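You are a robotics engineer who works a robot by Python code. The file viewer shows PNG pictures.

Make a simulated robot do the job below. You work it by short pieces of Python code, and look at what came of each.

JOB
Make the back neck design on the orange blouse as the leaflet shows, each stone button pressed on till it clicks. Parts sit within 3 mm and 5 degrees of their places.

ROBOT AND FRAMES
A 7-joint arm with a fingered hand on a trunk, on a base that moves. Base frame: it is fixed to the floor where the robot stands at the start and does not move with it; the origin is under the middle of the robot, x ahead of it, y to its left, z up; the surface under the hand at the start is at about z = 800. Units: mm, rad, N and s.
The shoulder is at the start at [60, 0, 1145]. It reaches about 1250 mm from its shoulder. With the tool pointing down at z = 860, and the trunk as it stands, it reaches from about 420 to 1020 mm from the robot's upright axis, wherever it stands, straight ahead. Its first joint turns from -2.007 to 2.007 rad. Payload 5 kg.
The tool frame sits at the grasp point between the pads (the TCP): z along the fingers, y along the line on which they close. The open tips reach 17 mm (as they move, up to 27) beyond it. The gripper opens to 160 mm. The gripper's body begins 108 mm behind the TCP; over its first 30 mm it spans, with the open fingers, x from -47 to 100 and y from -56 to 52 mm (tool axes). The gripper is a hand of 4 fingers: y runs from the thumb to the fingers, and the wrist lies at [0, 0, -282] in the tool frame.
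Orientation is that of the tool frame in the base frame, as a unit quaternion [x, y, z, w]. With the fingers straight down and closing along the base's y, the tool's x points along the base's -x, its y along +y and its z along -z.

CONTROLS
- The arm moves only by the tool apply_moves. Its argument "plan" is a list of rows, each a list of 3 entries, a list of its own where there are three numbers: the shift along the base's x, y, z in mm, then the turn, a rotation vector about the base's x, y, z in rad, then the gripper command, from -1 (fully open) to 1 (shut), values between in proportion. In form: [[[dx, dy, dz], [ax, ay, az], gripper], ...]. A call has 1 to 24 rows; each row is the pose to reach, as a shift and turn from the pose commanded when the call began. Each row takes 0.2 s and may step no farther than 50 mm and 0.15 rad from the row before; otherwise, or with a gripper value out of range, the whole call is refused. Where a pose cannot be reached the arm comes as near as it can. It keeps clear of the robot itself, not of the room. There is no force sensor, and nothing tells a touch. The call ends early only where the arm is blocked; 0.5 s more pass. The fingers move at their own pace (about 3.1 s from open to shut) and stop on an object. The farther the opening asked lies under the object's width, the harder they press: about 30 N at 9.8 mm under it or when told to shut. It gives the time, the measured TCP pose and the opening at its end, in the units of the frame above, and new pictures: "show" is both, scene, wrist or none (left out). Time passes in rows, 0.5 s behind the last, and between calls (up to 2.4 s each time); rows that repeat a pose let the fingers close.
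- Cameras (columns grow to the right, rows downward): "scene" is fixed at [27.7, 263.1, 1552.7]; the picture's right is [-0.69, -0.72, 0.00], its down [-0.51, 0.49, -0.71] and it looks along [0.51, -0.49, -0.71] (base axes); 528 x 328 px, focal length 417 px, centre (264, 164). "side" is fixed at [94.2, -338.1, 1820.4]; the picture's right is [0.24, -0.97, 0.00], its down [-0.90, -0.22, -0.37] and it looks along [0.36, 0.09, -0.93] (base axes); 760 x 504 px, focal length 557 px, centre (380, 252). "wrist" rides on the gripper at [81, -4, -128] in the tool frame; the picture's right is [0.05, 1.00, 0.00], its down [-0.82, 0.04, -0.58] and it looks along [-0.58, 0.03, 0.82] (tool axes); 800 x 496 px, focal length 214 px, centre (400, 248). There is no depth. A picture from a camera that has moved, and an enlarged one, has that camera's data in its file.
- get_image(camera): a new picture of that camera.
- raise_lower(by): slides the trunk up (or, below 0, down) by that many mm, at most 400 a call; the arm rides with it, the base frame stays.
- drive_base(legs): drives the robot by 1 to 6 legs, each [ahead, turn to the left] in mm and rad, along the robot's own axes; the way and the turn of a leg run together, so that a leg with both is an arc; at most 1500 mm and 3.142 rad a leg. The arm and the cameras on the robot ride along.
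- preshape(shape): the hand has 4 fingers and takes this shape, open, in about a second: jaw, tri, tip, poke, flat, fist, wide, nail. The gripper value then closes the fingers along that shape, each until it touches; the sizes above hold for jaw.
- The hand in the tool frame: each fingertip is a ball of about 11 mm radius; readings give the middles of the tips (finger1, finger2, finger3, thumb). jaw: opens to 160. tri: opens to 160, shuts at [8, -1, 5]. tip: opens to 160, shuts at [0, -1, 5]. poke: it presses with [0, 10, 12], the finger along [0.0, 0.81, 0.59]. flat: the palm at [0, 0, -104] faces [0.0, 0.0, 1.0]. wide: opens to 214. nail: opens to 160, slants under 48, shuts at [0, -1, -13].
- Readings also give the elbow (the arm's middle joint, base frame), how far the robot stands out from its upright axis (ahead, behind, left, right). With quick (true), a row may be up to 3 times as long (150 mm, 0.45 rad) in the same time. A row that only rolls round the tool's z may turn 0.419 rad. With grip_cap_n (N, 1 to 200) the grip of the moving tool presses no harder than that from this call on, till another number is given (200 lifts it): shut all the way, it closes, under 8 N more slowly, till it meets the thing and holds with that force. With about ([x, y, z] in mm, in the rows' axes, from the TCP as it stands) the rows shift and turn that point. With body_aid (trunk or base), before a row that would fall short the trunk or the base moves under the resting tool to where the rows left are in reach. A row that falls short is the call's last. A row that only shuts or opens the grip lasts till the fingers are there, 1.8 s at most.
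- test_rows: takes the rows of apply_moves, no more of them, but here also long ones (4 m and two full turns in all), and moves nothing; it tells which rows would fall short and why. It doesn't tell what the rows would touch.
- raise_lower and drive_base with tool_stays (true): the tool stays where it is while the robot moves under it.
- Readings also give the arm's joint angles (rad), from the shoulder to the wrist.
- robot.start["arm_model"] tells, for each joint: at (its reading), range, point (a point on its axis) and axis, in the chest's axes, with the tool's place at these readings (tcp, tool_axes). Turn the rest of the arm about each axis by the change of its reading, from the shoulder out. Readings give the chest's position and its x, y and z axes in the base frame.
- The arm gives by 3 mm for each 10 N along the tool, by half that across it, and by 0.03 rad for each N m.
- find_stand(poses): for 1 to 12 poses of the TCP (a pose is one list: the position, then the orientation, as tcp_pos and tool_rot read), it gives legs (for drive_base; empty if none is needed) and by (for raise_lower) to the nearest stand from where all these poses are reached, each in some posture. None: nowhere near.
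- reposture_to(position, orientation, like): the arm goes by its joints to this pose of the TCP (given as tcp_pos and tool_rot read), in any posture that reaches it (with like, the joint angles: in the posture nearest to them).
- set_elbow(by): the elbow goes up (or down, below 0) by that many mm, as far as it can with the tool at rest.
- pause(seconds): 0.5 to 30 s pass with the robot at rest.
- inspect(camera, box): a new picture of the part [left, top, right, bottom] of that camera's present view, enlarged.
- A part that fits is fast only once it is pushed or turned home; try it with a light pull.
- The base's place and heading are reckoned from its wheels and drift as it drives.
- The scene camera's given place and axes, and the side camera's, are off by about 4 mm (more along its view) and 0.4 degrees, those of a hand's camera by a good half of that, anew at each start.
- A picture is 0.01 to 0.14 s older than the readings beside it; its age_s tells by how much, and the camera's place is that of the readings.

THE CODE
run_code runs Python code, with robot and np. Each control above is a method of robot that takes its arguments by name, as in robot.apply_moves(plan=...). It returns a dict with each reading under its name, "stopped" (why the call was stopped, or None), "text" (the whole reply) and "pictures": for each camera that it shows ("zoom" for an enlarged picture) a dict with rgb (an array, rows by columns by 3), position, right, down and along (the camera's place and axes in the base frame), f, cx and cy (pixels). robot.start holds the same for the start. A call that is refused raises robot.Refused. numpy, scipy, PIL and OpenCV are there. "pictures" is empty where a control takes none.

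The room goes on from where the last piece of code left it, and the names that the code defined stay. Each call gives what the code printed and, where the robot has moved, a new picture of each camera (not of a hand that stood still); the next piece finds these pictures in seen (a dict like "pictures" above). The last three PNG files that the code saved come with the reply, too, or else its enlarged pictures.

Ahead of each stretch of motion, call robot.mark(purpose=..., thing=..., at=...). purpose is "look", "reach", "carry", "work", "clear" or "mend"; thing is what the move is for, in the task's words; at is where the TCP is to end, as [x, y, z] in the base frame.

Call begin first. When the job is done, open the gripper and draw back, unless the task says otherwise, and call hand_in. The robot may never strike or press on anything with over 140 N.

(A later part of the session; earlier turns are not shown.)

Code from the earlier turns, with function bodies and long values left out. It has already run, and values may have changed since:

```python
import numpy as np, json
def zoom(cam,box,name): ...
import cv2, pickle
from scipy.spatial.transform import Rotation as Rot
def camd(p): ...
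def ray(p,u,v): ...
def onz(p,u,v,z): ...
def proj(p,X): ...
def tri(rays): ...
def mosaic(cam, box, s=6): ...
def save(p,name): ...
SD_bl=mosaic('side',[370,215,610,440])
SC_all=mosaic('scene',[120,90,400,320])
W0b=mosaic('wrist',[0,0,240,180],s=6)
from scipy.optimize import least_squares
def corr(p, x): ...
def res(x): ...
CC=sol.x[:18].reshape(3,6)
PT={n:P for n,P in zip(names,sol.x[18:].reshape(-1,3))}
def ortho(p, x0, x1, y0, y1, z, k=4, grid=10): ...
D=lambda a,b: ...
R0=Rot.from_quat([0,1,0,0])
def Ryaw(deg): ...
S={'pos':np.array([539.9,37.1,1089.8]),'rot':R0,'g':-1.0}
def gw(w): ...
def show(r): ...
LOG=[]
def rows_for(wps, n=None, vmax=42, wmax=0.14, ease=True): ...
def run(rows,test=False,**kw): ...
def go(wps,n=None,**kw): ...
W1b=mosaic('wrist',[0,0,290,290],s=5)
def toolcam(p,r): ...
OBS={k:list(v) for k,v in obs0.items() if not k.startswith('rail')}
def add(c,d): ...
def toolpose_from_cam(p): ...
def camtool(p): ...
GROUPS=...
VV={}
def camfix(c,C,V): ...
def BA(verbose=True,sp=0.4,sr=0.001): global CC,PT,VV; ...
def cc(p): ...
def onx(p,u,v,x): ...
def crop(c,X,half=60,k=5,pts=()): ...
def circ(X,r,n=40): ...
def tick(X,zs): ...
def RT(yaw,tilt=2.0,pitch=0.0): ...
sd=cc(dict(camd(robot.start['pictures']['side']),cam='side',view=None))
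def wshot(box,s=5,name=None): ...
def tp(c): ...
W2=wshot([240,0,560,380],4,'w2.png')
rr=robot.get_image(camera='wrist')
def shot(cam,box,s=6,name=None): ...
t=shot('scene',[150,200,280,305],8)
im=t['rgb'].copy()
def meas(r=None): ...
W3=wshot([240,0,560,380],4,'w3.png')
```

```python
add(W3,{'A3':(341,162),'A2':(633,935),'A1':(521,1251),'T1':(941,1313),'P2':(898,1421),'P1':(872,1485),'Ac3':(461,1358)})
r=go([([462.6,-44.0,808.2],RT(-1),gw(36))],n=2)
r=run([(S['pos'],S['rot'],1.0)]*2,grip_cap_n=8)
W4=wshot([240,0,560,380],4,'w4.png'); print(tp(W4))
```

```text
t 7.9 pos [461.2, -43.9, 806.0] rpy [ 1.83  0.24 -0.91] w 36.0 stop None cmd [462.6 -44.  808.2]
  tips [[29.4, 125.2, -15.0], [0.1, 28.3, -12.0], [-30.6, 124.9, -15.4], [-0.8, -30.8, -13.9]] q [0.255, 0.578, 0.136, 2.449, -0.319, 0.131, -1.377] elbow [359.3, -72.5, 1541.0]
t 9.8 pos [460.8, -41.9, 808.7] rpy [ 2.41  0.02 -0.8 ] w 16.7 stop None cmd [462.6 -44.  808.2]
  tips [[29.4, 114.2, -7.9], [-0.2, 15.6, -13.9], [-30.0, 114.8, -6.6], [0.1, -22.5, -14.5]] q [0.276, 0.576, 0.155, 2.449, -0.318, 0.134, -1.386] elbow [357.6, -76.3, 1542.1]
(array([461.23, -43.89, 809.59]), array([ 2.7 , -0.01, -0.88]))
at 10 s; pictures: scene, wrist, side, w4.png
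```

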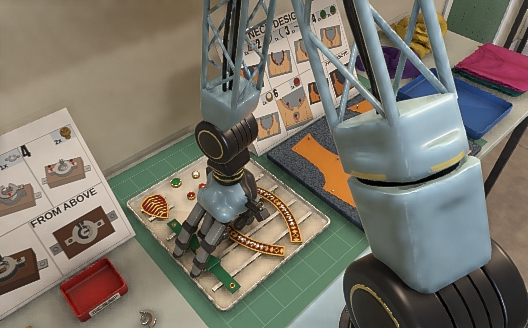

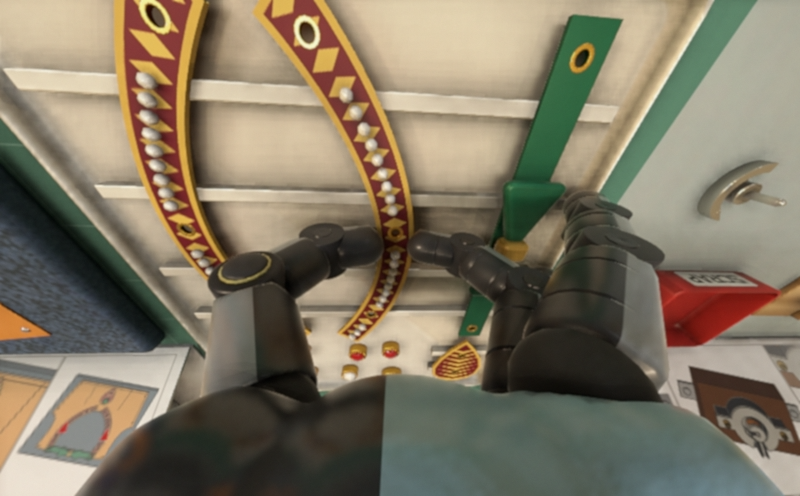

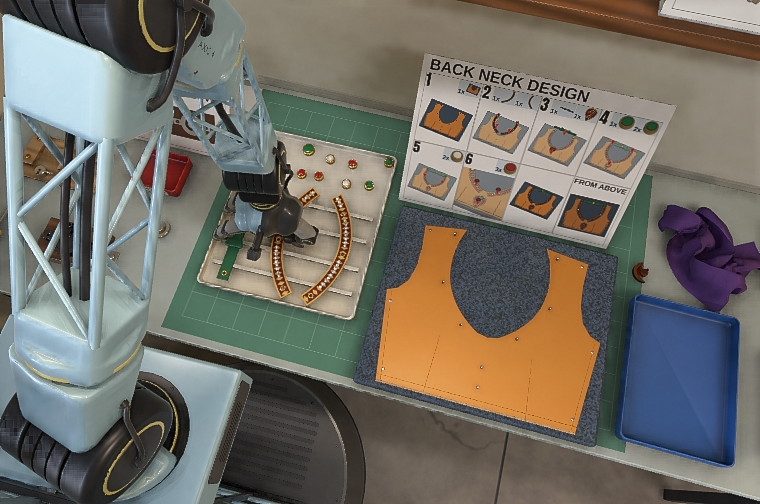

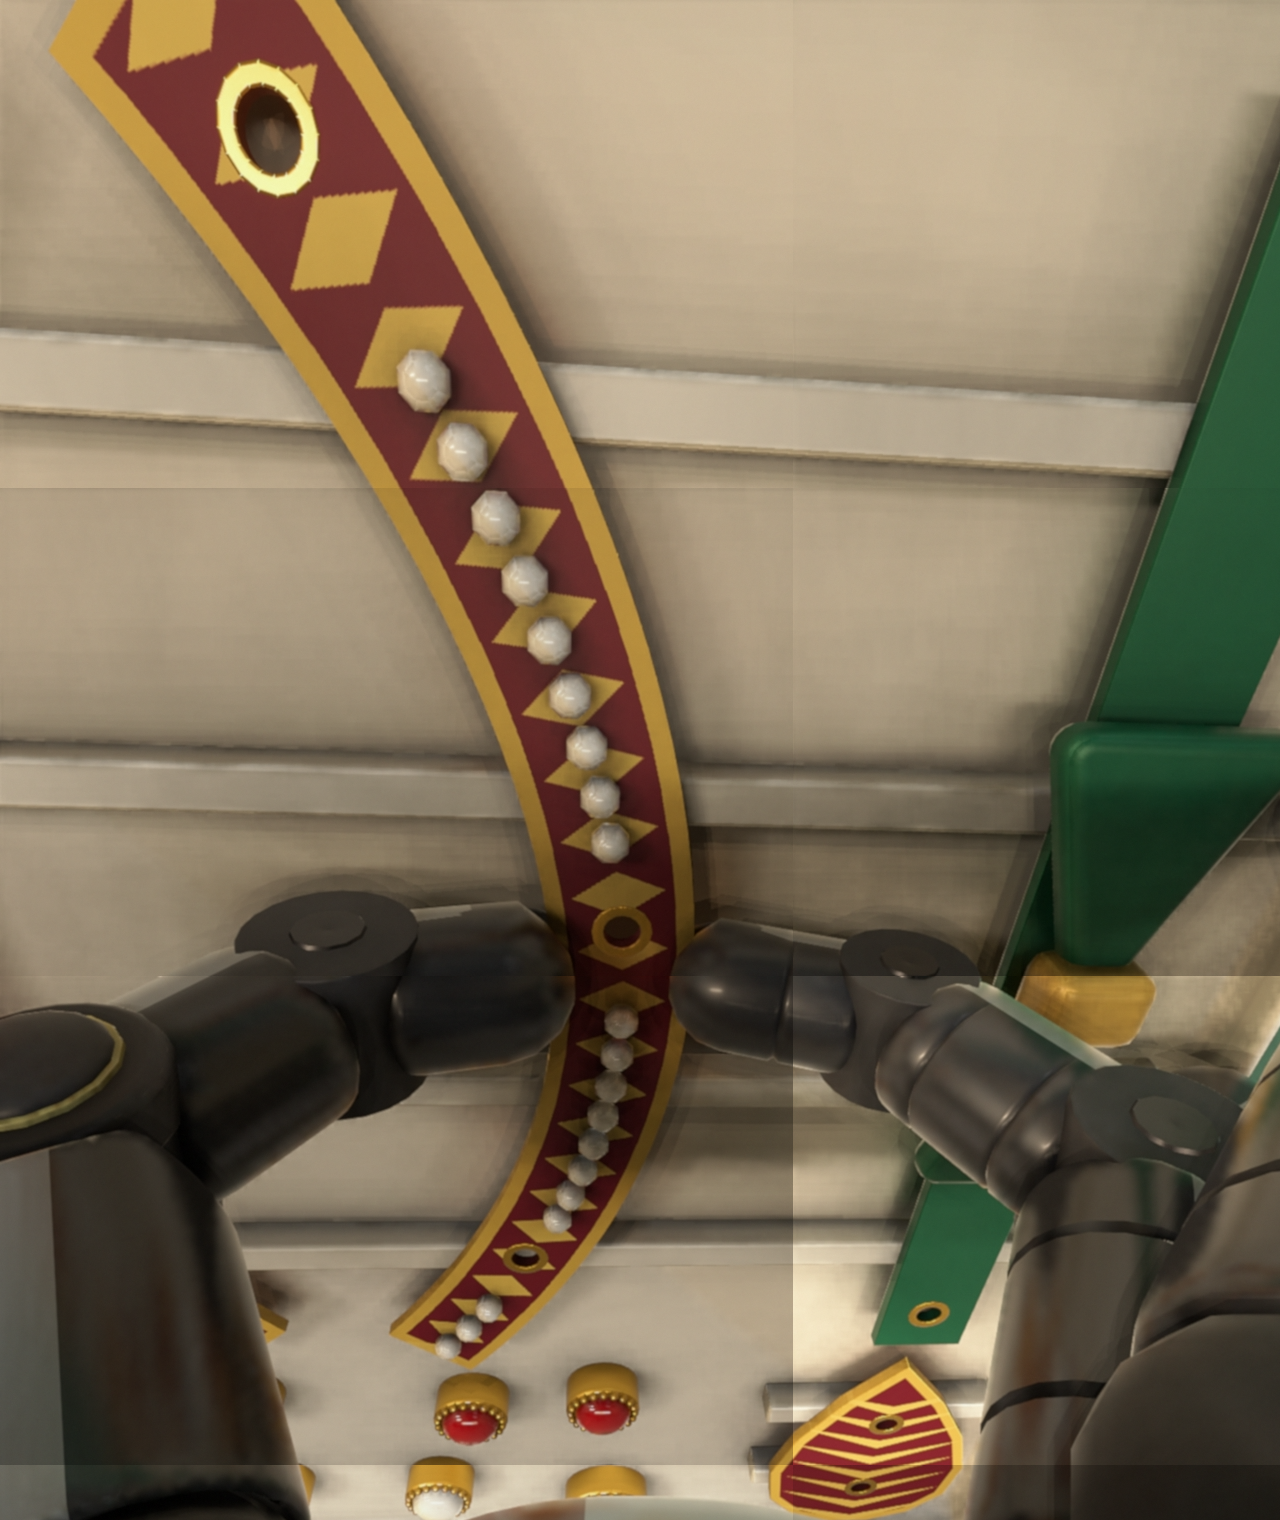

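```python
robot.mark(purpose='carry',thing='right neck border',at=[430,-575,822])
p=S['pos'].copy()
r=run([(p+[0,0,dz],S['rot'],1.0) for dz in (3,8,16,24,34,44,50)])
W5=wshot([240,0,560,380],4,'w5.png'); print(tp(W5))
t=shot('scene',[150,160,310,305],8,'t.png')
```

```text
t 12.0 pos [461.5, -43.7, 858.7] rpy [ 1.83  0.13 -1.03] w 13.8 stop None cmd [462.6 -44.  858.2]
  tips [[30.2, 108.0, -2.8], [-0.2, 15.0, -12.9], [-30.3, 107.9, -2.8], [0.5, -21.4, -13.4]] q [0.353, 0.452, 0.243, 2.457, -0.284, 0.26, -1.412] elbow [300.4, -77.4, 1577.8]
(array([462.76, -44.45, 860.2 ]), array([ 1.82,  0.01, -0.95]))
at 12 s; pictures: scene, wrist, side, w5.png, t.png
```

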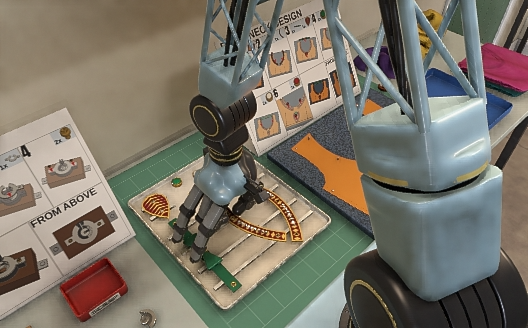

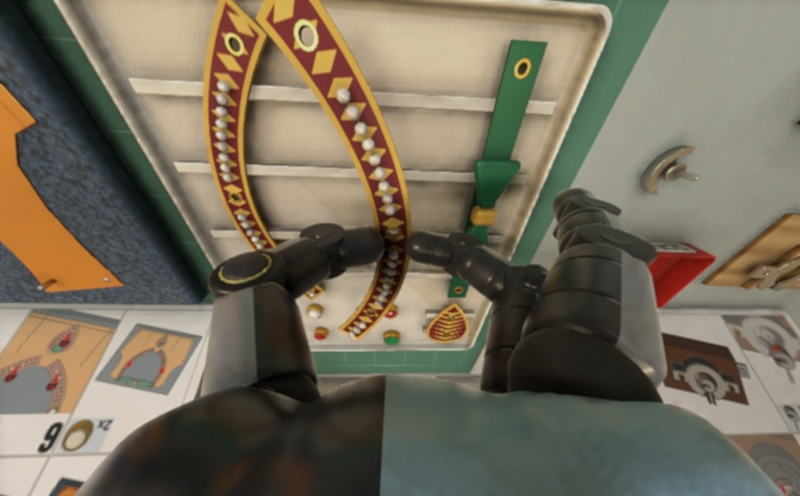

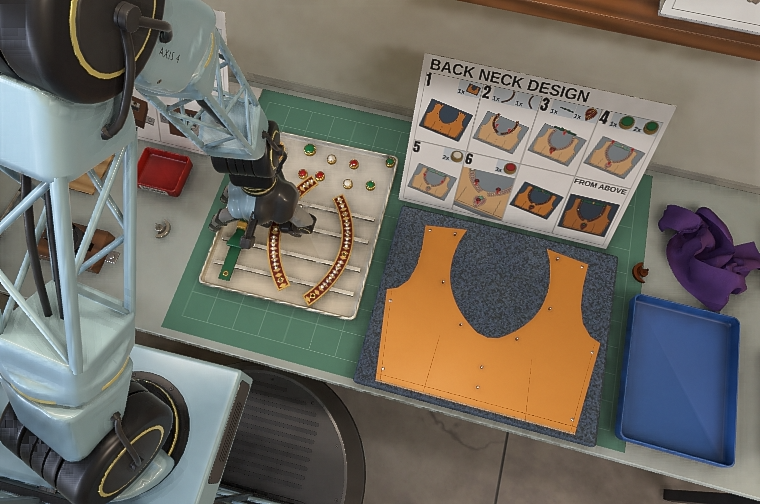

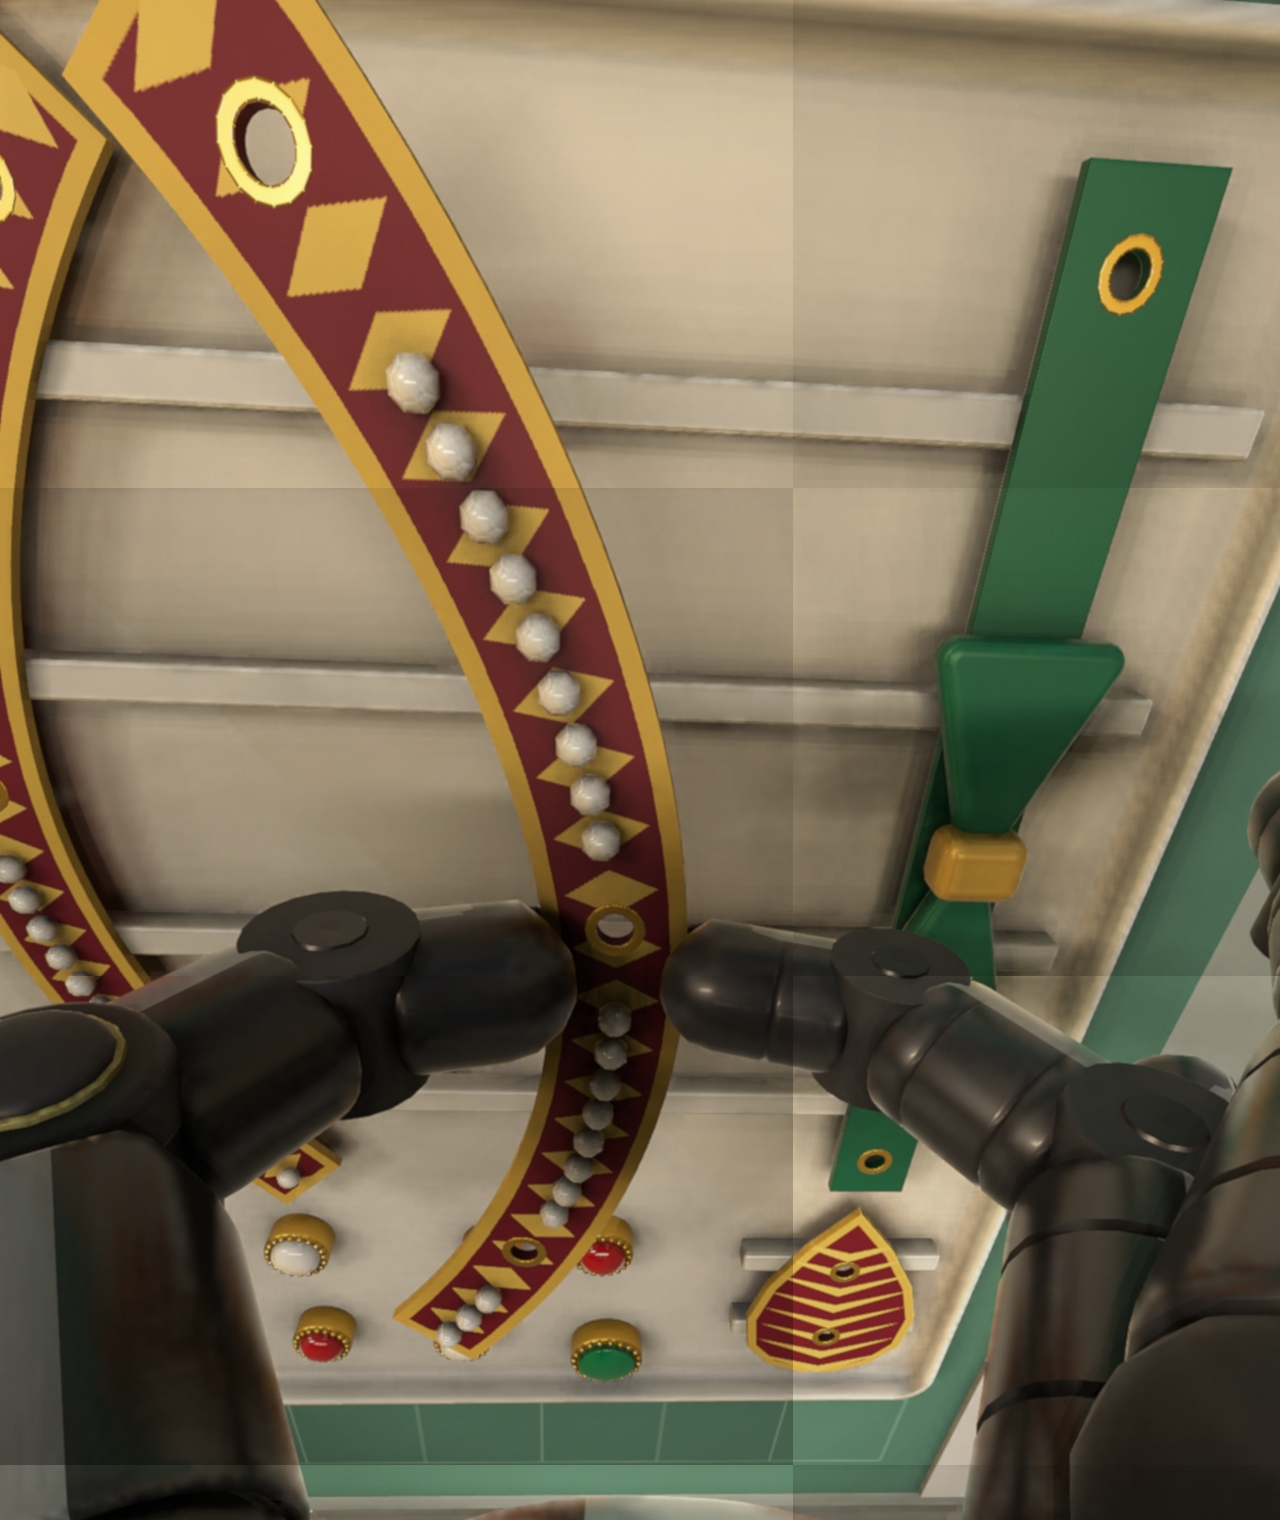

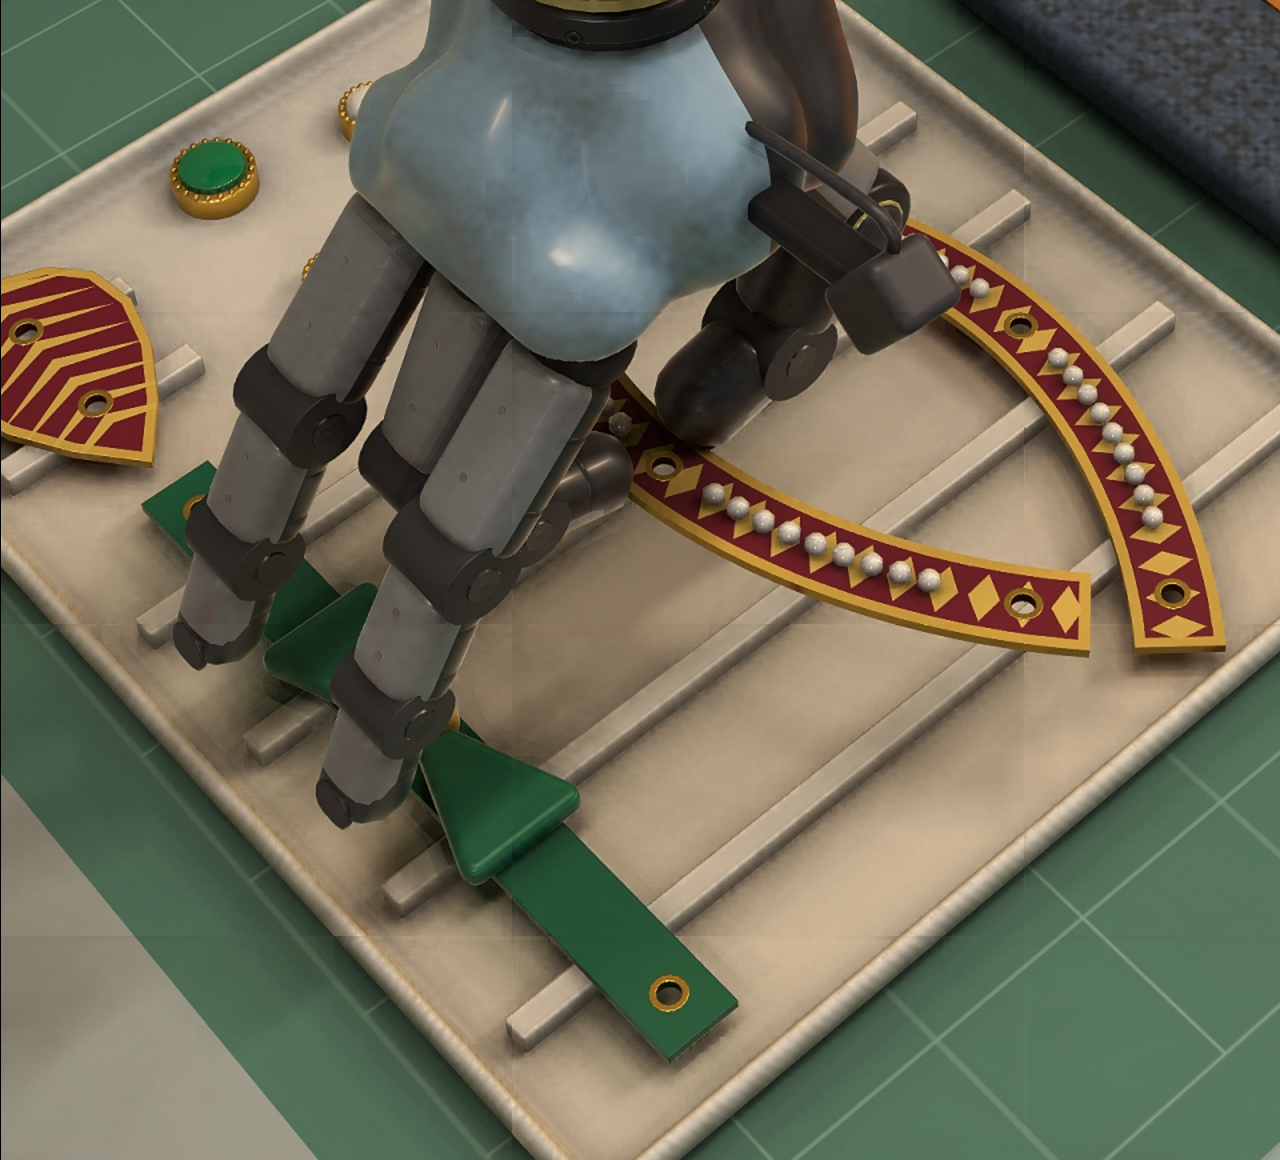

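```python
BA(False)
T5=t
def patch(c,X,Rm=np.eye(3),half=8,k=20,circles=((3.2,(0,255,255)),(4.9,(255,0,255))),label=''):
    # rectified patch in the plane through X with axes Rm (up=+x, left=+y)
    n=int(2*half*k); a=half-(np.arange(n)+.5)/k
    gx,gy=np.meshgrid(a,a,indexing='ij')
    G=np.array(X)+gx[...,None]*Rm[:,0]+gy[...,None]*Rm[:,1]
    uv=proj(c,G).astype(np.float32)-0.5
    im=cv2.remap(c['rgb'],uv[...,0],uv[...,1],cv2.INTER_CUBIC).copy()
    for r_,col in circles:
        for an in np.arange(36)*np.pi/18: cv2.circle(im,(int(round(n/2+r_*k*np.cos(an)-.5)),int(round(n/2+r_*k*np.sin(an)-.5))),1,col,-1)
    cv2.drawMarker(im,(n//2,n//2),(0,255,0),cv2.MARKER_CROSS,8,1)
    cv2.putText(im,label,(3,14),0,.5,(255,255,255),1)
    return im
def ringfit(c,X,Rm=np.eye(3),radii=((3.2,1.0),(4.85,1.0)),search=2.0):
    # centre of an eyelet: best radial edge strength on its two circles
    k=16;half=5.5+search+1
    im=patch(c,X,Rm,half,k,circles=(),label='').astype(np.float32)
    n=im.shape[0]
    a=half-(np.arange(n)+.5)/k; gx,gy=np.meshgrid(a,a,indexing='ij')
    uv=proj(c,np.array(X)+gx[...,None]*Rm[:,0]+gy[...,None]*Rm[:,1]).astype(np.float32)-0.5
    im=cv2.GaussianBlur(cv2.remap(c['rgb'],uv[...,0],uv[...,1],cv2.INTER_CUBIC).astype(np.float32),(0,0),2)
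    Ix=cv2.Sobel(im,cv2.CV_32F,1,0);Iy=cv2.Sobel(im,cv2.CV_32F,0,1)
    an=np.arange(72)*np.pi/36
    def score(dx,dy):
        s=0
        for r_,w in radii:
            px=(n/2-0.5+(dx[...,None]+r_*np.cos(an))*k).astype(np.float32).reshape(-1,72);py=(n/2-0.5+(dy[...,None]+r_*np.sin(an))*k).astype(np.float32).reshape(-1,72)
            g=cv2.remap(Ix,px,py,cv2.INTER_LINEAR)*np.cos(an)[None,:,None]+cv2.remap(Iy,px,py,cv2.INTER_LINEAR)*np.sin(an)[None,:,None]
            s=s+w*np.sqrt(np.linalg.norm(g,axis=2)).mean(1)
        return s
    d=np.arange(-search,search+.01,0.05);DX,DY=np.meshgrid(d,d)
    sc=score(DX,DY);i=np.argmax(sc)
    P=np.array(X)-DY.ravel()[i]*Rm[:,0]-DX.ravel()[i]*Rm[:,1]
    return proj(c,P),P
def fitpose(model,obs,R=np.eye(3),t=np.zeros(3),prior=None):
    # model: name->xyz ; obs: (cam,name,u,v,sigma)
    c0=np.mean([model[o[1]] for o in obs],0)
    def T(x,P): return Rot.from_rotvec(x[3:]).apply(R@(P-c0))+R@c0+t+x[:3]
    def res(x):
        r=np.concatenate([(proj(c,T(x,model[n]))-[u,v])/s for c,n,u,v,s in obs])
        return r if prior is None else np.r_[r,x/np.array(prior)]
    s=least_squares(res,np.zeros(6),x_scale=[1,1,1,.01,.01,.01])
    R2=Rot.from_rotvec(s.x[3:]).as_matrix()@R
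    return R2,T(s.x,c0)-R2@c0,s.fun
MA={n:PT[n].copy() for n in('A1','A2','A3','Ac1','Ac3')}
MB={n:PT[n].copy() for n in('B1','B2','B3','Bc1','Bc2','Bc3','Bc4')}
MT={n:PT[n].copy() for n in('T1','T2')}; MP={n:PT[n].copy() for n in('P1','P2')}
MA['Ac2']=onz(cc(W3),139,79,813.4); MA['Ac4']=onz(cc(W3),391,1316,813.4); print(MA)
w5=cc(W5)
ob=[(w5,'A3',264,142,1),(w5,'A2',614,929,1),(w5,'A1',523,1251,1),(w5,'Ac2',62,73,2),(w5,'Ac3',473,1358,2),(w5,'Ac4',400,1313,2)]
Ra,ta,e=fitpose(MA,ob,t=np.array([0,0,50.]));print(e.round(1))
print('wrist only',Rot.from_matrix(Ra).as_euler('xyz',degrees=True).round(2),[(Ra@MA[n]+ta).round(1) for n in('A1','A2','A3')])
s5=cc(T5)
ob2=ob+[(s5,'A2',663,466,1.5),(s5,'A3',1023,603,1.5)]
Ra,ta,e=fitpose(MA,ob2,t=np.array([0,0,50.]));print(e.round(1))
print('with scene',Rot.from_matrix(Ra).as_euler('xyz',degrees=True).round(2),[(Ra@MA[n]+ta).round(1) for n in('A1','A2','A3')])
ims=[]
for n in('A1','A2','A3'):
    uv,P=ringfit(w5,Ra@MA[n]+ta,Ra); print(n,uv.round(1)); ims.append(patch(w5,P,Ra,label=n))
save(np.hstack(ims),'t.png')
```

```text
cost 37.9 n 205
[[-6.7280e-01  3.0094e+00  4.8050e-01 -2.1000e-03  1.0000e-04  1.7000e-03]
 [-2.3014e+00  1.1346e+00 -2.1121e+00 -2.0000e-04 -4.9000e-03  8.0000e-04]
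 [ 1.3692e+00  2.7468e+00  1.4298e+00  1.6000e-03  1.1000e-03 -1.0000e-04]]
v0 [-0.14 -0.18 -0.06] [ 0.39 -0.18 -0.74]
v1 [ 0.21 -0.19  0.21] [-0.18 -0.12  0.  ]
v2 [-0.35  0.89  0.3 ] [0.23 0.11 0.53]
v3 [ 0.31 -0.2  -0.51] [-0.33  0.49  0.18]
r3 [ 656.  -140.7  810.8] [[-0.5, -0.7], [0.0, -0.4], [-1.1, 1.1], [0.3, -3.2]]
tip [ 0.3 -7.1]
tip [ 3.9 11.6]
{'A1': array([539.65517281, -67.35501804, 813.76506069]), 'A2': array([456.22190896, -44.66335128, 813.70787276]), 'A3': array([361.25955599, -78.4340713 , 813.6880396 ]), 'Ac1': array([340.33096017, -79.76046138, 813.75517406]), 'Ac3': array([582.11212463, -84.3784076 , 813.67498245]), 'Ac2': array([355.88192349, -97.73013096, 813.4       ]), 'Ac4': array([564.24437245, -99.65545767, 813.4       ])}
[-0.3 -0.   0.2  0.1  0.4 -0.3  0.3  0.1 -0.8  0.  -0.3  0.2]
wrist only [ 3.31 -0.22  2.76] [array([541.5, -66.7, 863.7]), array([457.1, -48.1, 864.7]), array([363.9, -86.4, 862.3])]
[-0.5 -0.3 -0.1 -0.8  0.5 -0.3  0.8  0.3 -0.7  0.2 -0.3  0.3 -0.8 -1.
 -1.1 -0.6]
with scene [ 3.48 -0.38  2.81] [array([541.4, -66.7, 863.8]), array([457. , -48.2, 864.6]), array([363.8, -86.5, 861.9])]
A1 [ 524.2 1251.5]
A2 [615.1 929.8]
A3 [265.2 143. ]
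at 12 s; pictures: t.png
```

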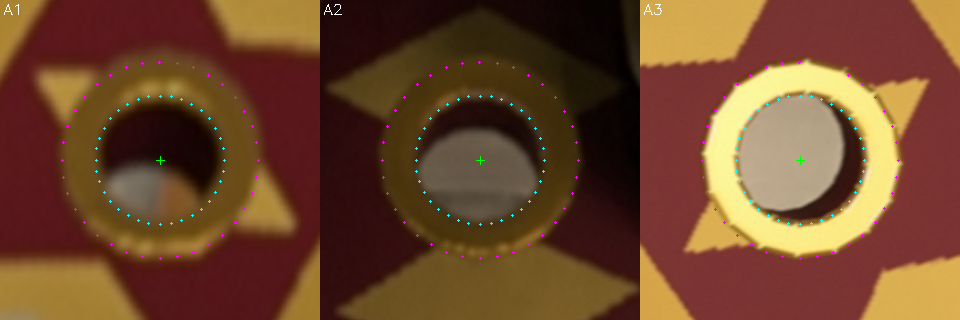

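```python
def tc(c): return corr(camtool(c),CC[2])
def viewpose(c):
    t,R=toolpose_from_cam(c); v=VV.get(c['view'],np.zeros(6)); return t+v[:3],Rot.from_rotvec(v[3:]).as_matrix()@R
t5,R5=viewpose(W5)
HOLD={'R':R5.T@Ra,'t':R5.T@(ta-t5),'M':MA}
def inhand(c,names,verbose=True,extra=()):
    k=tc(c);M=HOLD['M'];R,t=HOLD['R'],HOLD['t'];ob=[];ims=[]
    for n in names:
        uv,P=ringfit(k,R@M[n]+t,R); ob.append((k,n,uv[0],uv[1],0.7)); ims.append(patch(k,P,R,label=n))
    ob+=[(k,)+tuple(e) for e in extra]
    R2,t2,e=fitpose(M,ob,R,t,prior=[3,3,1.5,.03,.03,.05])
    if verbose: print('holes in tool',{n:(R2@M[n]+t2).round(2).tolist() for n in names},'change',np.degrees(Rot.from_matrix(R2@R.T).as_rotvec()).round(2),'res',e[:-6].round(1))
    HOLD['R'],HOLD['t']=R2,t2
    return ims
_=inhand(W5,['A1','A2','A3'])
def target(pairs,yaw,tilt,pitch=0,depth=0.0,w=None):
    # tool xy and yaw so that held holes (at 'depth' below their top) lie over the posts; returns xy,yaw,z offsets of holes over the TCP
    M=HOLD['M'];H=np.array([HOLD['R']@(M[h]-[0,0,depth])+HOLD['t'] for h,_ in pairs]);Q=np.array([PT[p][:2] for _,p in pairs])
    def res(x): return (RT(x[2],tilt,pitch).apply(H)[:,:2]+x[:2]-Q).ravel()
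    s=least_squares(res,[Q[:,0].mean(),Q[:,1].mean(),yaw])
    return s.x[:2],s.x[2],RT(s.x[2],tilt,pitch).apply(H)[:,2],s.fun
PA=[('A3','R1'),('A2','R2'),('A1','R3')]
xy,yaw,dz,e=target(PA,-203,3,depth=3);print(xy,yaw,dz,e.round(2))
wps=[([450,-170,895],RT(-45,2.5),1.0),([435,-400,900],RT(-125,3),1.0),([xy[0],xy[1]+12,880],RT(-186,3),1.0)]
rows=rows_for(wps,n=24,vmax=1000,ease=False)
def steps(rows):
    P=[S['pos']]+[r[0] for r in rows];R=[S['rot']]+[r[1] for r in rows]
    return max(np.linalg.norm(P[i+1]-P[i]) for i in range(len(rows))),max((R[i+1]*R[i].inv()).magnitude() for i in range(len(rows)))
print(steps(rows)); run(rows,test=True)
```

```text
holes in tool {'A1': [-79.17, -20.66, -4.38], 'A2': [5.56, -3.48, -4.73], 'A3': [98.12, -43.37, -3.41]} change [-0.02  0.09  0.03] res [ 0. -0. -0. -0.  0.  0.]
[ 429.53677659 -577.14461093] -204.4286615498098 [-1.85538423  1.54658835  0.29947816] [ 0.21 -0.01 -0.17 -0.02 -0.04  0.03]
(np.float64(23.818536340782526), 0.13453870525077954)
would fall short: row 24 (row 24: joint 7 at its end (1 is at the shoulder); short by 6.0 mm and 1.641 rad; another posture of the arm reaches the last pose; with body_aid the robot looks for a place from which the rows are in reach)
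fingertips at the last pose, as now bent (base frame): [[447.0, -675.0, 889.0], [427.0, -579.0, 894.0], [387.0, -668.0, 889.0], [431.0, -542.0, 893.0]]
at 12 s; pictures: scene, wrist, side
```

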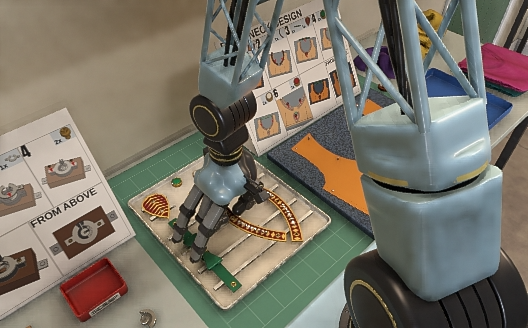

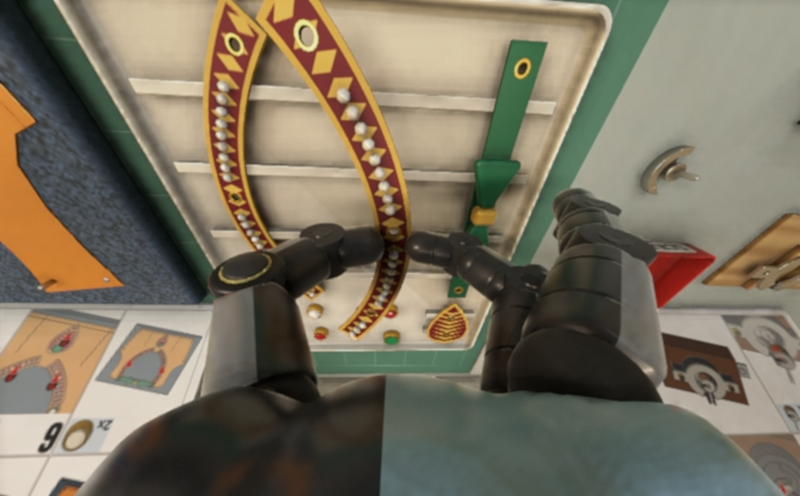

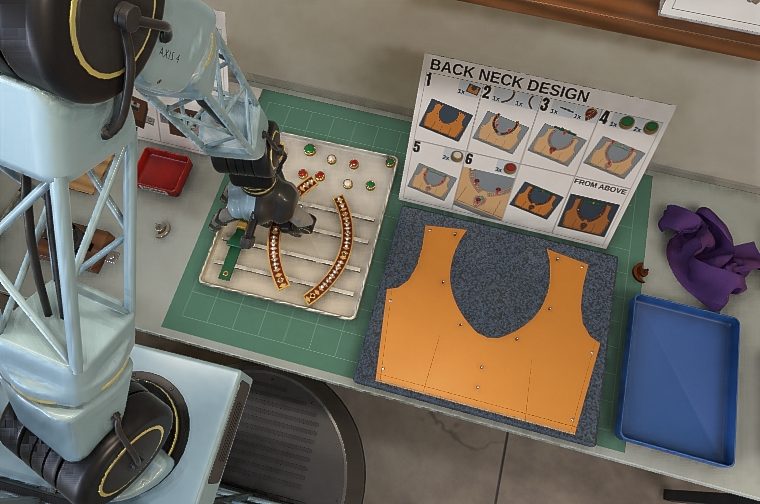

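```python
def run(rows,test=False,**kw):
    r=None
    for k in range(0,len(rows),24):
        ch=rows[k:k+24];plan=[];prev=np.zeros(3)
        for p,R,g in ch:
            rv=(R*S['rot'].inv()).as_rotvec();a=np.linalg.norm(rv)
            if a>1e-6:
                alt=rv*(1-2*np.pi/a)
                if np.linalg.norm(alt-prev)<np.linalg.norm(rv-prev): rv=alt
            prev=rv; plan.append([(p-S['pos']).round(3).tolist(),rv.round(5).tolist(),float(g)])
        if test:
            tx=robot.test_rows(plan=plan)['text'];print(tx); return 'every row is in reach' in tx
        r=robot.apply_moves(plan=plan,**kw)
        S['pos'],S['rot'],S['g']=np.array(ch[-1][0],float),ch[-1][1],ch[-1][2]
        S['last']=r; LOG.append((S['pos'].copy(),S['rot'],S['g'],{a:b for a,b in r.items() if a!='pictures'}))
        show(r)
        if r['stopped']: print(r['text']); break
    return r
if run(rows,test=True):
    r=run(rows)
    W6=wshot([150,0,650,380],3,'w6.png'); print(tp(W6))
```

```text
every row is in reach
fingertips at the last pose, as now bent (base frame): [[447.0, -675.0, 889.0], [427.0, -579.0, 894.0], [388.0, -668.0, 889.0], [431.0, -542.0, 893.0]]
t 17.3 pos [429.5, -564.5, 880.4] rpy [2.7500e+00 1.5000e-01 1.7392e+02] w 13.7 stop None cmd [ 429.5 -565.1  880. ]
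  tips [[30.2, 108.0, -2.8], [-0.2, 15.0, -12.9], [-30.3, 107.9, -2.8], [0.5, -21.4, -13.4]] q [0.578, 0.764, -0.543, 1.805, 0.548, 0.684, 0.262] elbow [360.9, -222.2, 1476.4]
(array([ 426.39, -566.14,  879.25]), array([2.7900e+00, 3.0000e-02, 1.7381e+02]))
at 17 s; pictures: scene, wrist, side, w6.png
```

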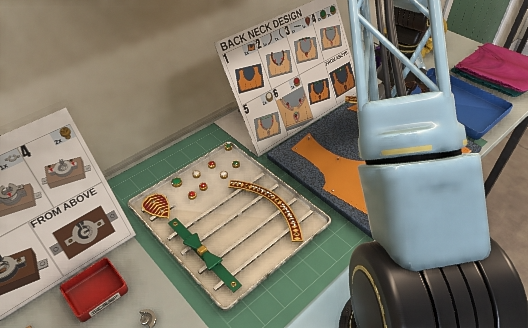

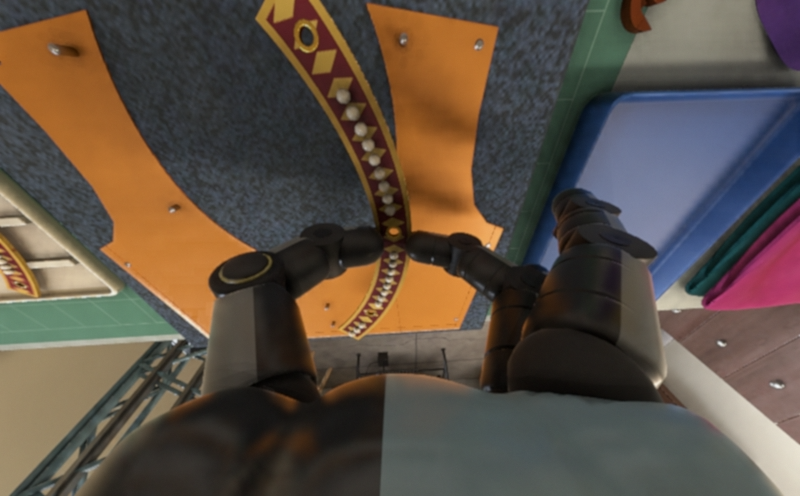

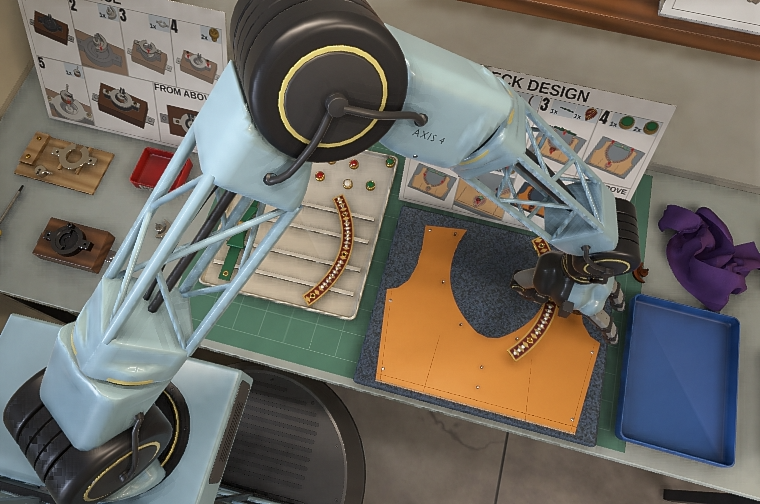

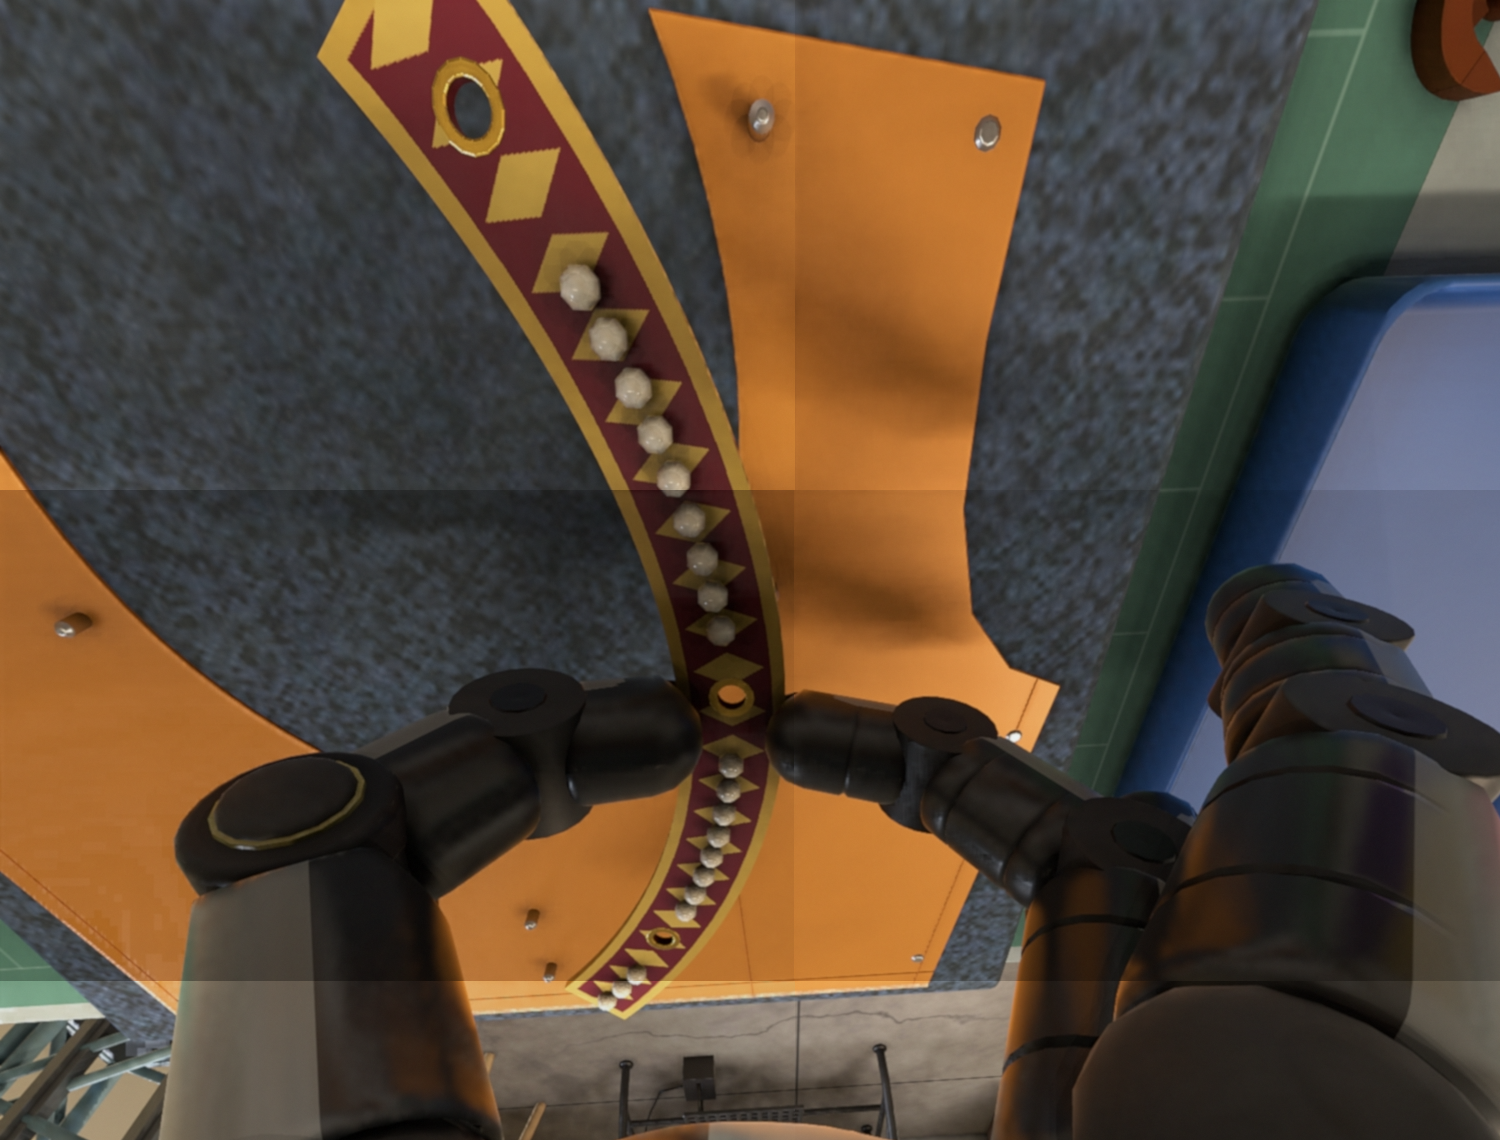

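```python
def hullc(c,X,kind):
    X=np.array(X)
    pts=np.vstack([circ(X,1.25),circ(X-[0,0,1.3],2.5)]) if kind=='post' else np.vstack([circ(X,2.0),circ(X-[0,0,0.6],2.75)])
    uv=proj(c,pts).astype(np.float32);h=cv2.convexHull(uv);m=cv2.moments(h)
    return np.array([m['m10'],m['m01']])/m['m00'],h[:,0,:],m['m00']
def blob(c,name,X=None,win=None):
    k=cc(c);X=PT[name] if X is None else X;kind='pin' if name[0]=='p' else 'post'
    ctr,h,area=hullc(k,X,kind)
    rad=np.abs(h-ctr).max();win=int(win or rad*2.2+8)
    u0,v0=int(ctr[0])-win,int(ctr[1])-win
    if u0<0 or v0<0 or u0+2*win>c['rgb'].shape[1] or v0+2*win>c['rgb'].shape[0]:
        pad=cv2.copyMakeBorder(c['rgb'],400,400,400,400,cv2.BORDER_REPLICATE); sub=pad[v0+400:v0+400+2*win,u0+400:u0+400+2*win]
    else: sub=c['rgb'][v0:v0+2*win,u0:u0+2*win]
    Z=max(1,int(round(240/(2*win))))
    big=cv2.resize(sub,None,fx=Z,fy=Z,interpolation=cv2.INTER_CUBIC)
    f=big.astype(np.float32)+3; q=f[...,2]/f[...,0]
    bg=np.median(q); m=np.clip((q-bg-0.08)/0.22,0,1)
    # match the model's hull
    tm=np.zeros(m.shape,np.uint8);cv2.fillConvexPoly(tm,np.round(((h-[u0,v0])*Z-.5)*16).astype(np.int32),255,cv2.LINE_AA,4)
    tm=tm.astype(np.float32)/255
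    dil=cv2.dilate(tm,cv2.getStructuringElement(cv2.MORPH_ELLIPSE,(int(rad*Z*.5)*2+1,)*2))
    ker=cv2.GaussianBlur(tm-(dil-tm)*0.8,(0,0),Z*0.7)
    from scipy.signal import fftconvolve
    sc=fftconvolve(m,ker[::-1,::-1],'full');n=m.shape[0];L=int((win-rad)*Z)
    s2=sc[n-1-L:n+L,n-1-L:n+L];iy,ix=np.unravel_index(np.argmax(s2),s2.shape)
    d=np.array([ix-L,iy-L])/Z
    uv=proj(k,X)+d
    big=big.copy()
    for p in np.vstack([h]): cv2.circle(big,tuple(np.round((p+d-[u0,v0])*Z-.5).astype(int)),1,(0,255,255),-1)
    big=cv2.resize(big,(200,200),interpolation=cv2.INTER_AREA);cv2.putText(big,'%s %.1f %.1f'%(name,*d),(2,12),0,.45,(255,255,255),1)
    return uv,big
def sheet(ims,name,cols=7):
    h=max(i.shape[0] for i in ims);w=max(i.shape[1] for i in ims)
    ims=[cv2.copyMakeBorder(i,0,h-i.shape[0],0,w-i.shape[1],cv2.BORDER_CONSTANT) for i in ims]
    cols=min(cols,len(ims))
    while len(ims)%cols: ims.append(np.zeros_like(ims[0]))
    save(np.vstack([np.hstack(ims[i:i+cols]) for i in range(0,len(ims),cols)]),name)
def setobs(c,n,uv):
    OBS[n]=[o for o in OBS.get(n,[]) if o[0] is not c]+[(c,float(uv[0]),float(uv[1]))]
PT['pRa']=onz(cc(SD_bl),1334,823,822.4);PT['pRb']=onz(cc(SD_bl),1214,1226,822.4)
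W6f=wshot([0,0,540,345],6)
k6=cc(W6f)
for n in ('R1','pRs','cRi','cRo','L1','L2','Q1','Q2','pRa','pRb','pLa'): print(n,(proj(k6,PT[n])/6).round(1))
```

```text
R1 [405.  31.]
pRs [480.7  37.1]
cRi [367.   -6.6]
cRo [500.6  18.4]
L1 [48.  41.1]
L2 [168.9 206.8]
Q1 [326.3 306.8]
Q2 [332.6 324.8]
pRa [489.  242.6]
pRb [456.7 317.6]
pLa [125.7 261.6]
at 17 s; pictures: 201_zoom.png, 202_zoom.png, 203_zoom.png
```

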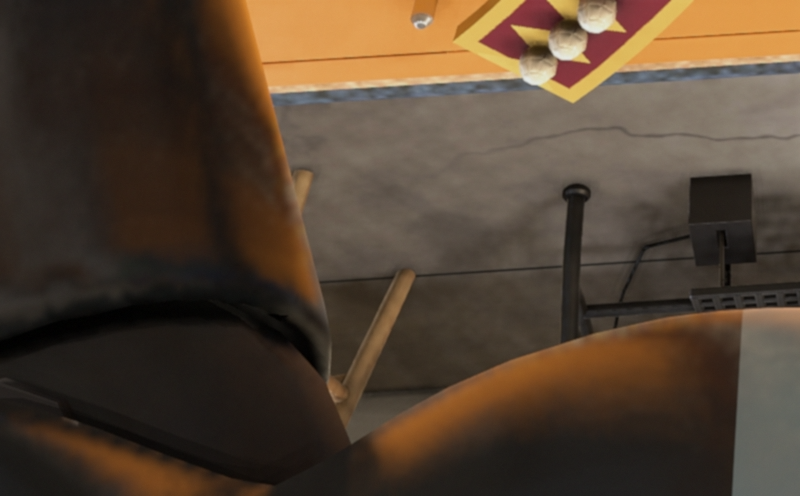

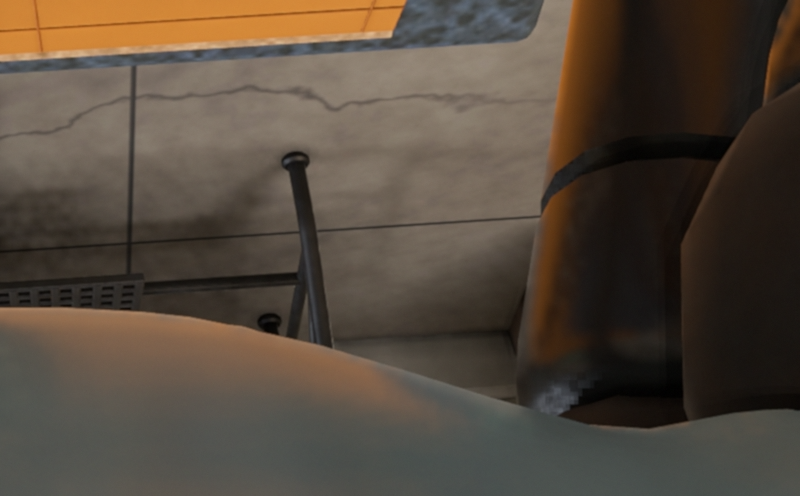

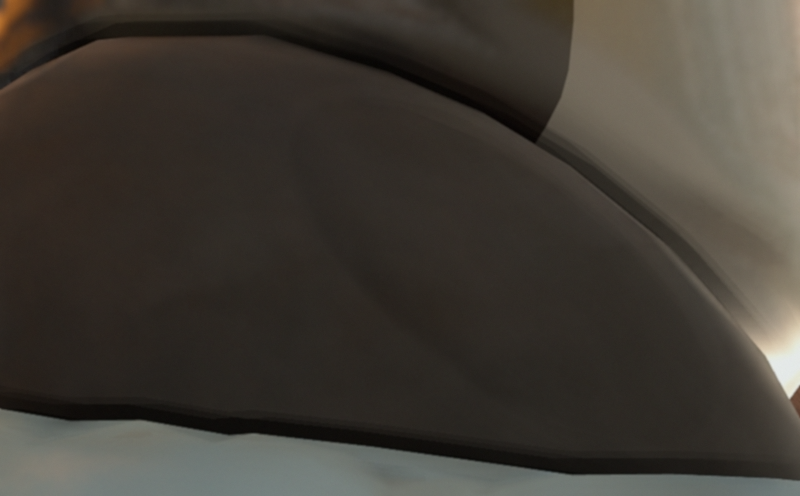

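```python
add(W6,{'R1':(762,116),'pRs':(988,132),'cRi':(649,9),'cRo':(1045,81),'L2':(63,629),'Q1':(531,925),'Q2':(549,978),'pRa':(1015,737),'pRb':(917,959)})
add(SD_bl,{'pRa':(1334,823),'pRb':(1214,1226)})
GROUPS.append((['pLs','pLa','pLb','pRs','pRa','pRb'],.15))
BA(False,sp=0.6)
for n in list(OBS): OBS[n]=[o for o in OBS[n] if not(o[0] is W6 and n[0]!='c')]
ims=[]
todo=[(W6f,['R1','pRs','L1','L2','Q1','Q2','pRb','pLa']),(SD_bl,['L1','L2','L3','R1','R2','R3','Q1','Q2','pLs','pLa','pLb','pRs','pRa','pRb']),(SC_all,['L1','L2','L3','R1','R2','pLs','pLa','pLb','pRs']),(W0b,['L1','L2','R1','pLs','pLa']),(W1b,['L2','L3','pLa'])]
RES=[]
for c,ns in todo:
    for n in ns:
        uv,im=blob(c,n); ims.append(im); RES.append((c,n,uv))
sheet(ims,'t.png',8)
```

```text
cost 40.7 n 227
[[-8.9860e-01  3.2459e+00 -4.2140e-01 -2.7000e-03 -1.0000e-04  2.6000e-03]
 [-1.9273e+00  7.8950e-01 -2.9022e+00 -3.0000e-04 -4.2000e-03  1.4000e-03]
 [ 1.4626e+00  2.4694e+00 -3.9960e-01  1.6000e-03  6.0000e-04  5.0000e-04]]
v0 [-0.21 -0.42 -0.19] [ 0.57 -0.24 -0.83]
v1 [ 0.12 -0.1   0.24] [-0.04 -0.06 -0.1 ]
v2 [-0.36  0.89  0.41] [0.2  0.13 0.47]
v3 [ 0.32 -0.23 -0.45] [-0.3   0.38  0.15]
v7 [ 0.21 -0.03  0.01] [ 0.32 -0.09  0.15]
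r3 [ 654.3 -140.9  812.4] [[-0.5, -0.7], [0.1, -0.4], [-1.1, 1.1], [0.3, -3.2]]
tip [-5.4 -3.1]
tip [10.  16.4]
at 17 s; pictures: t.png
```

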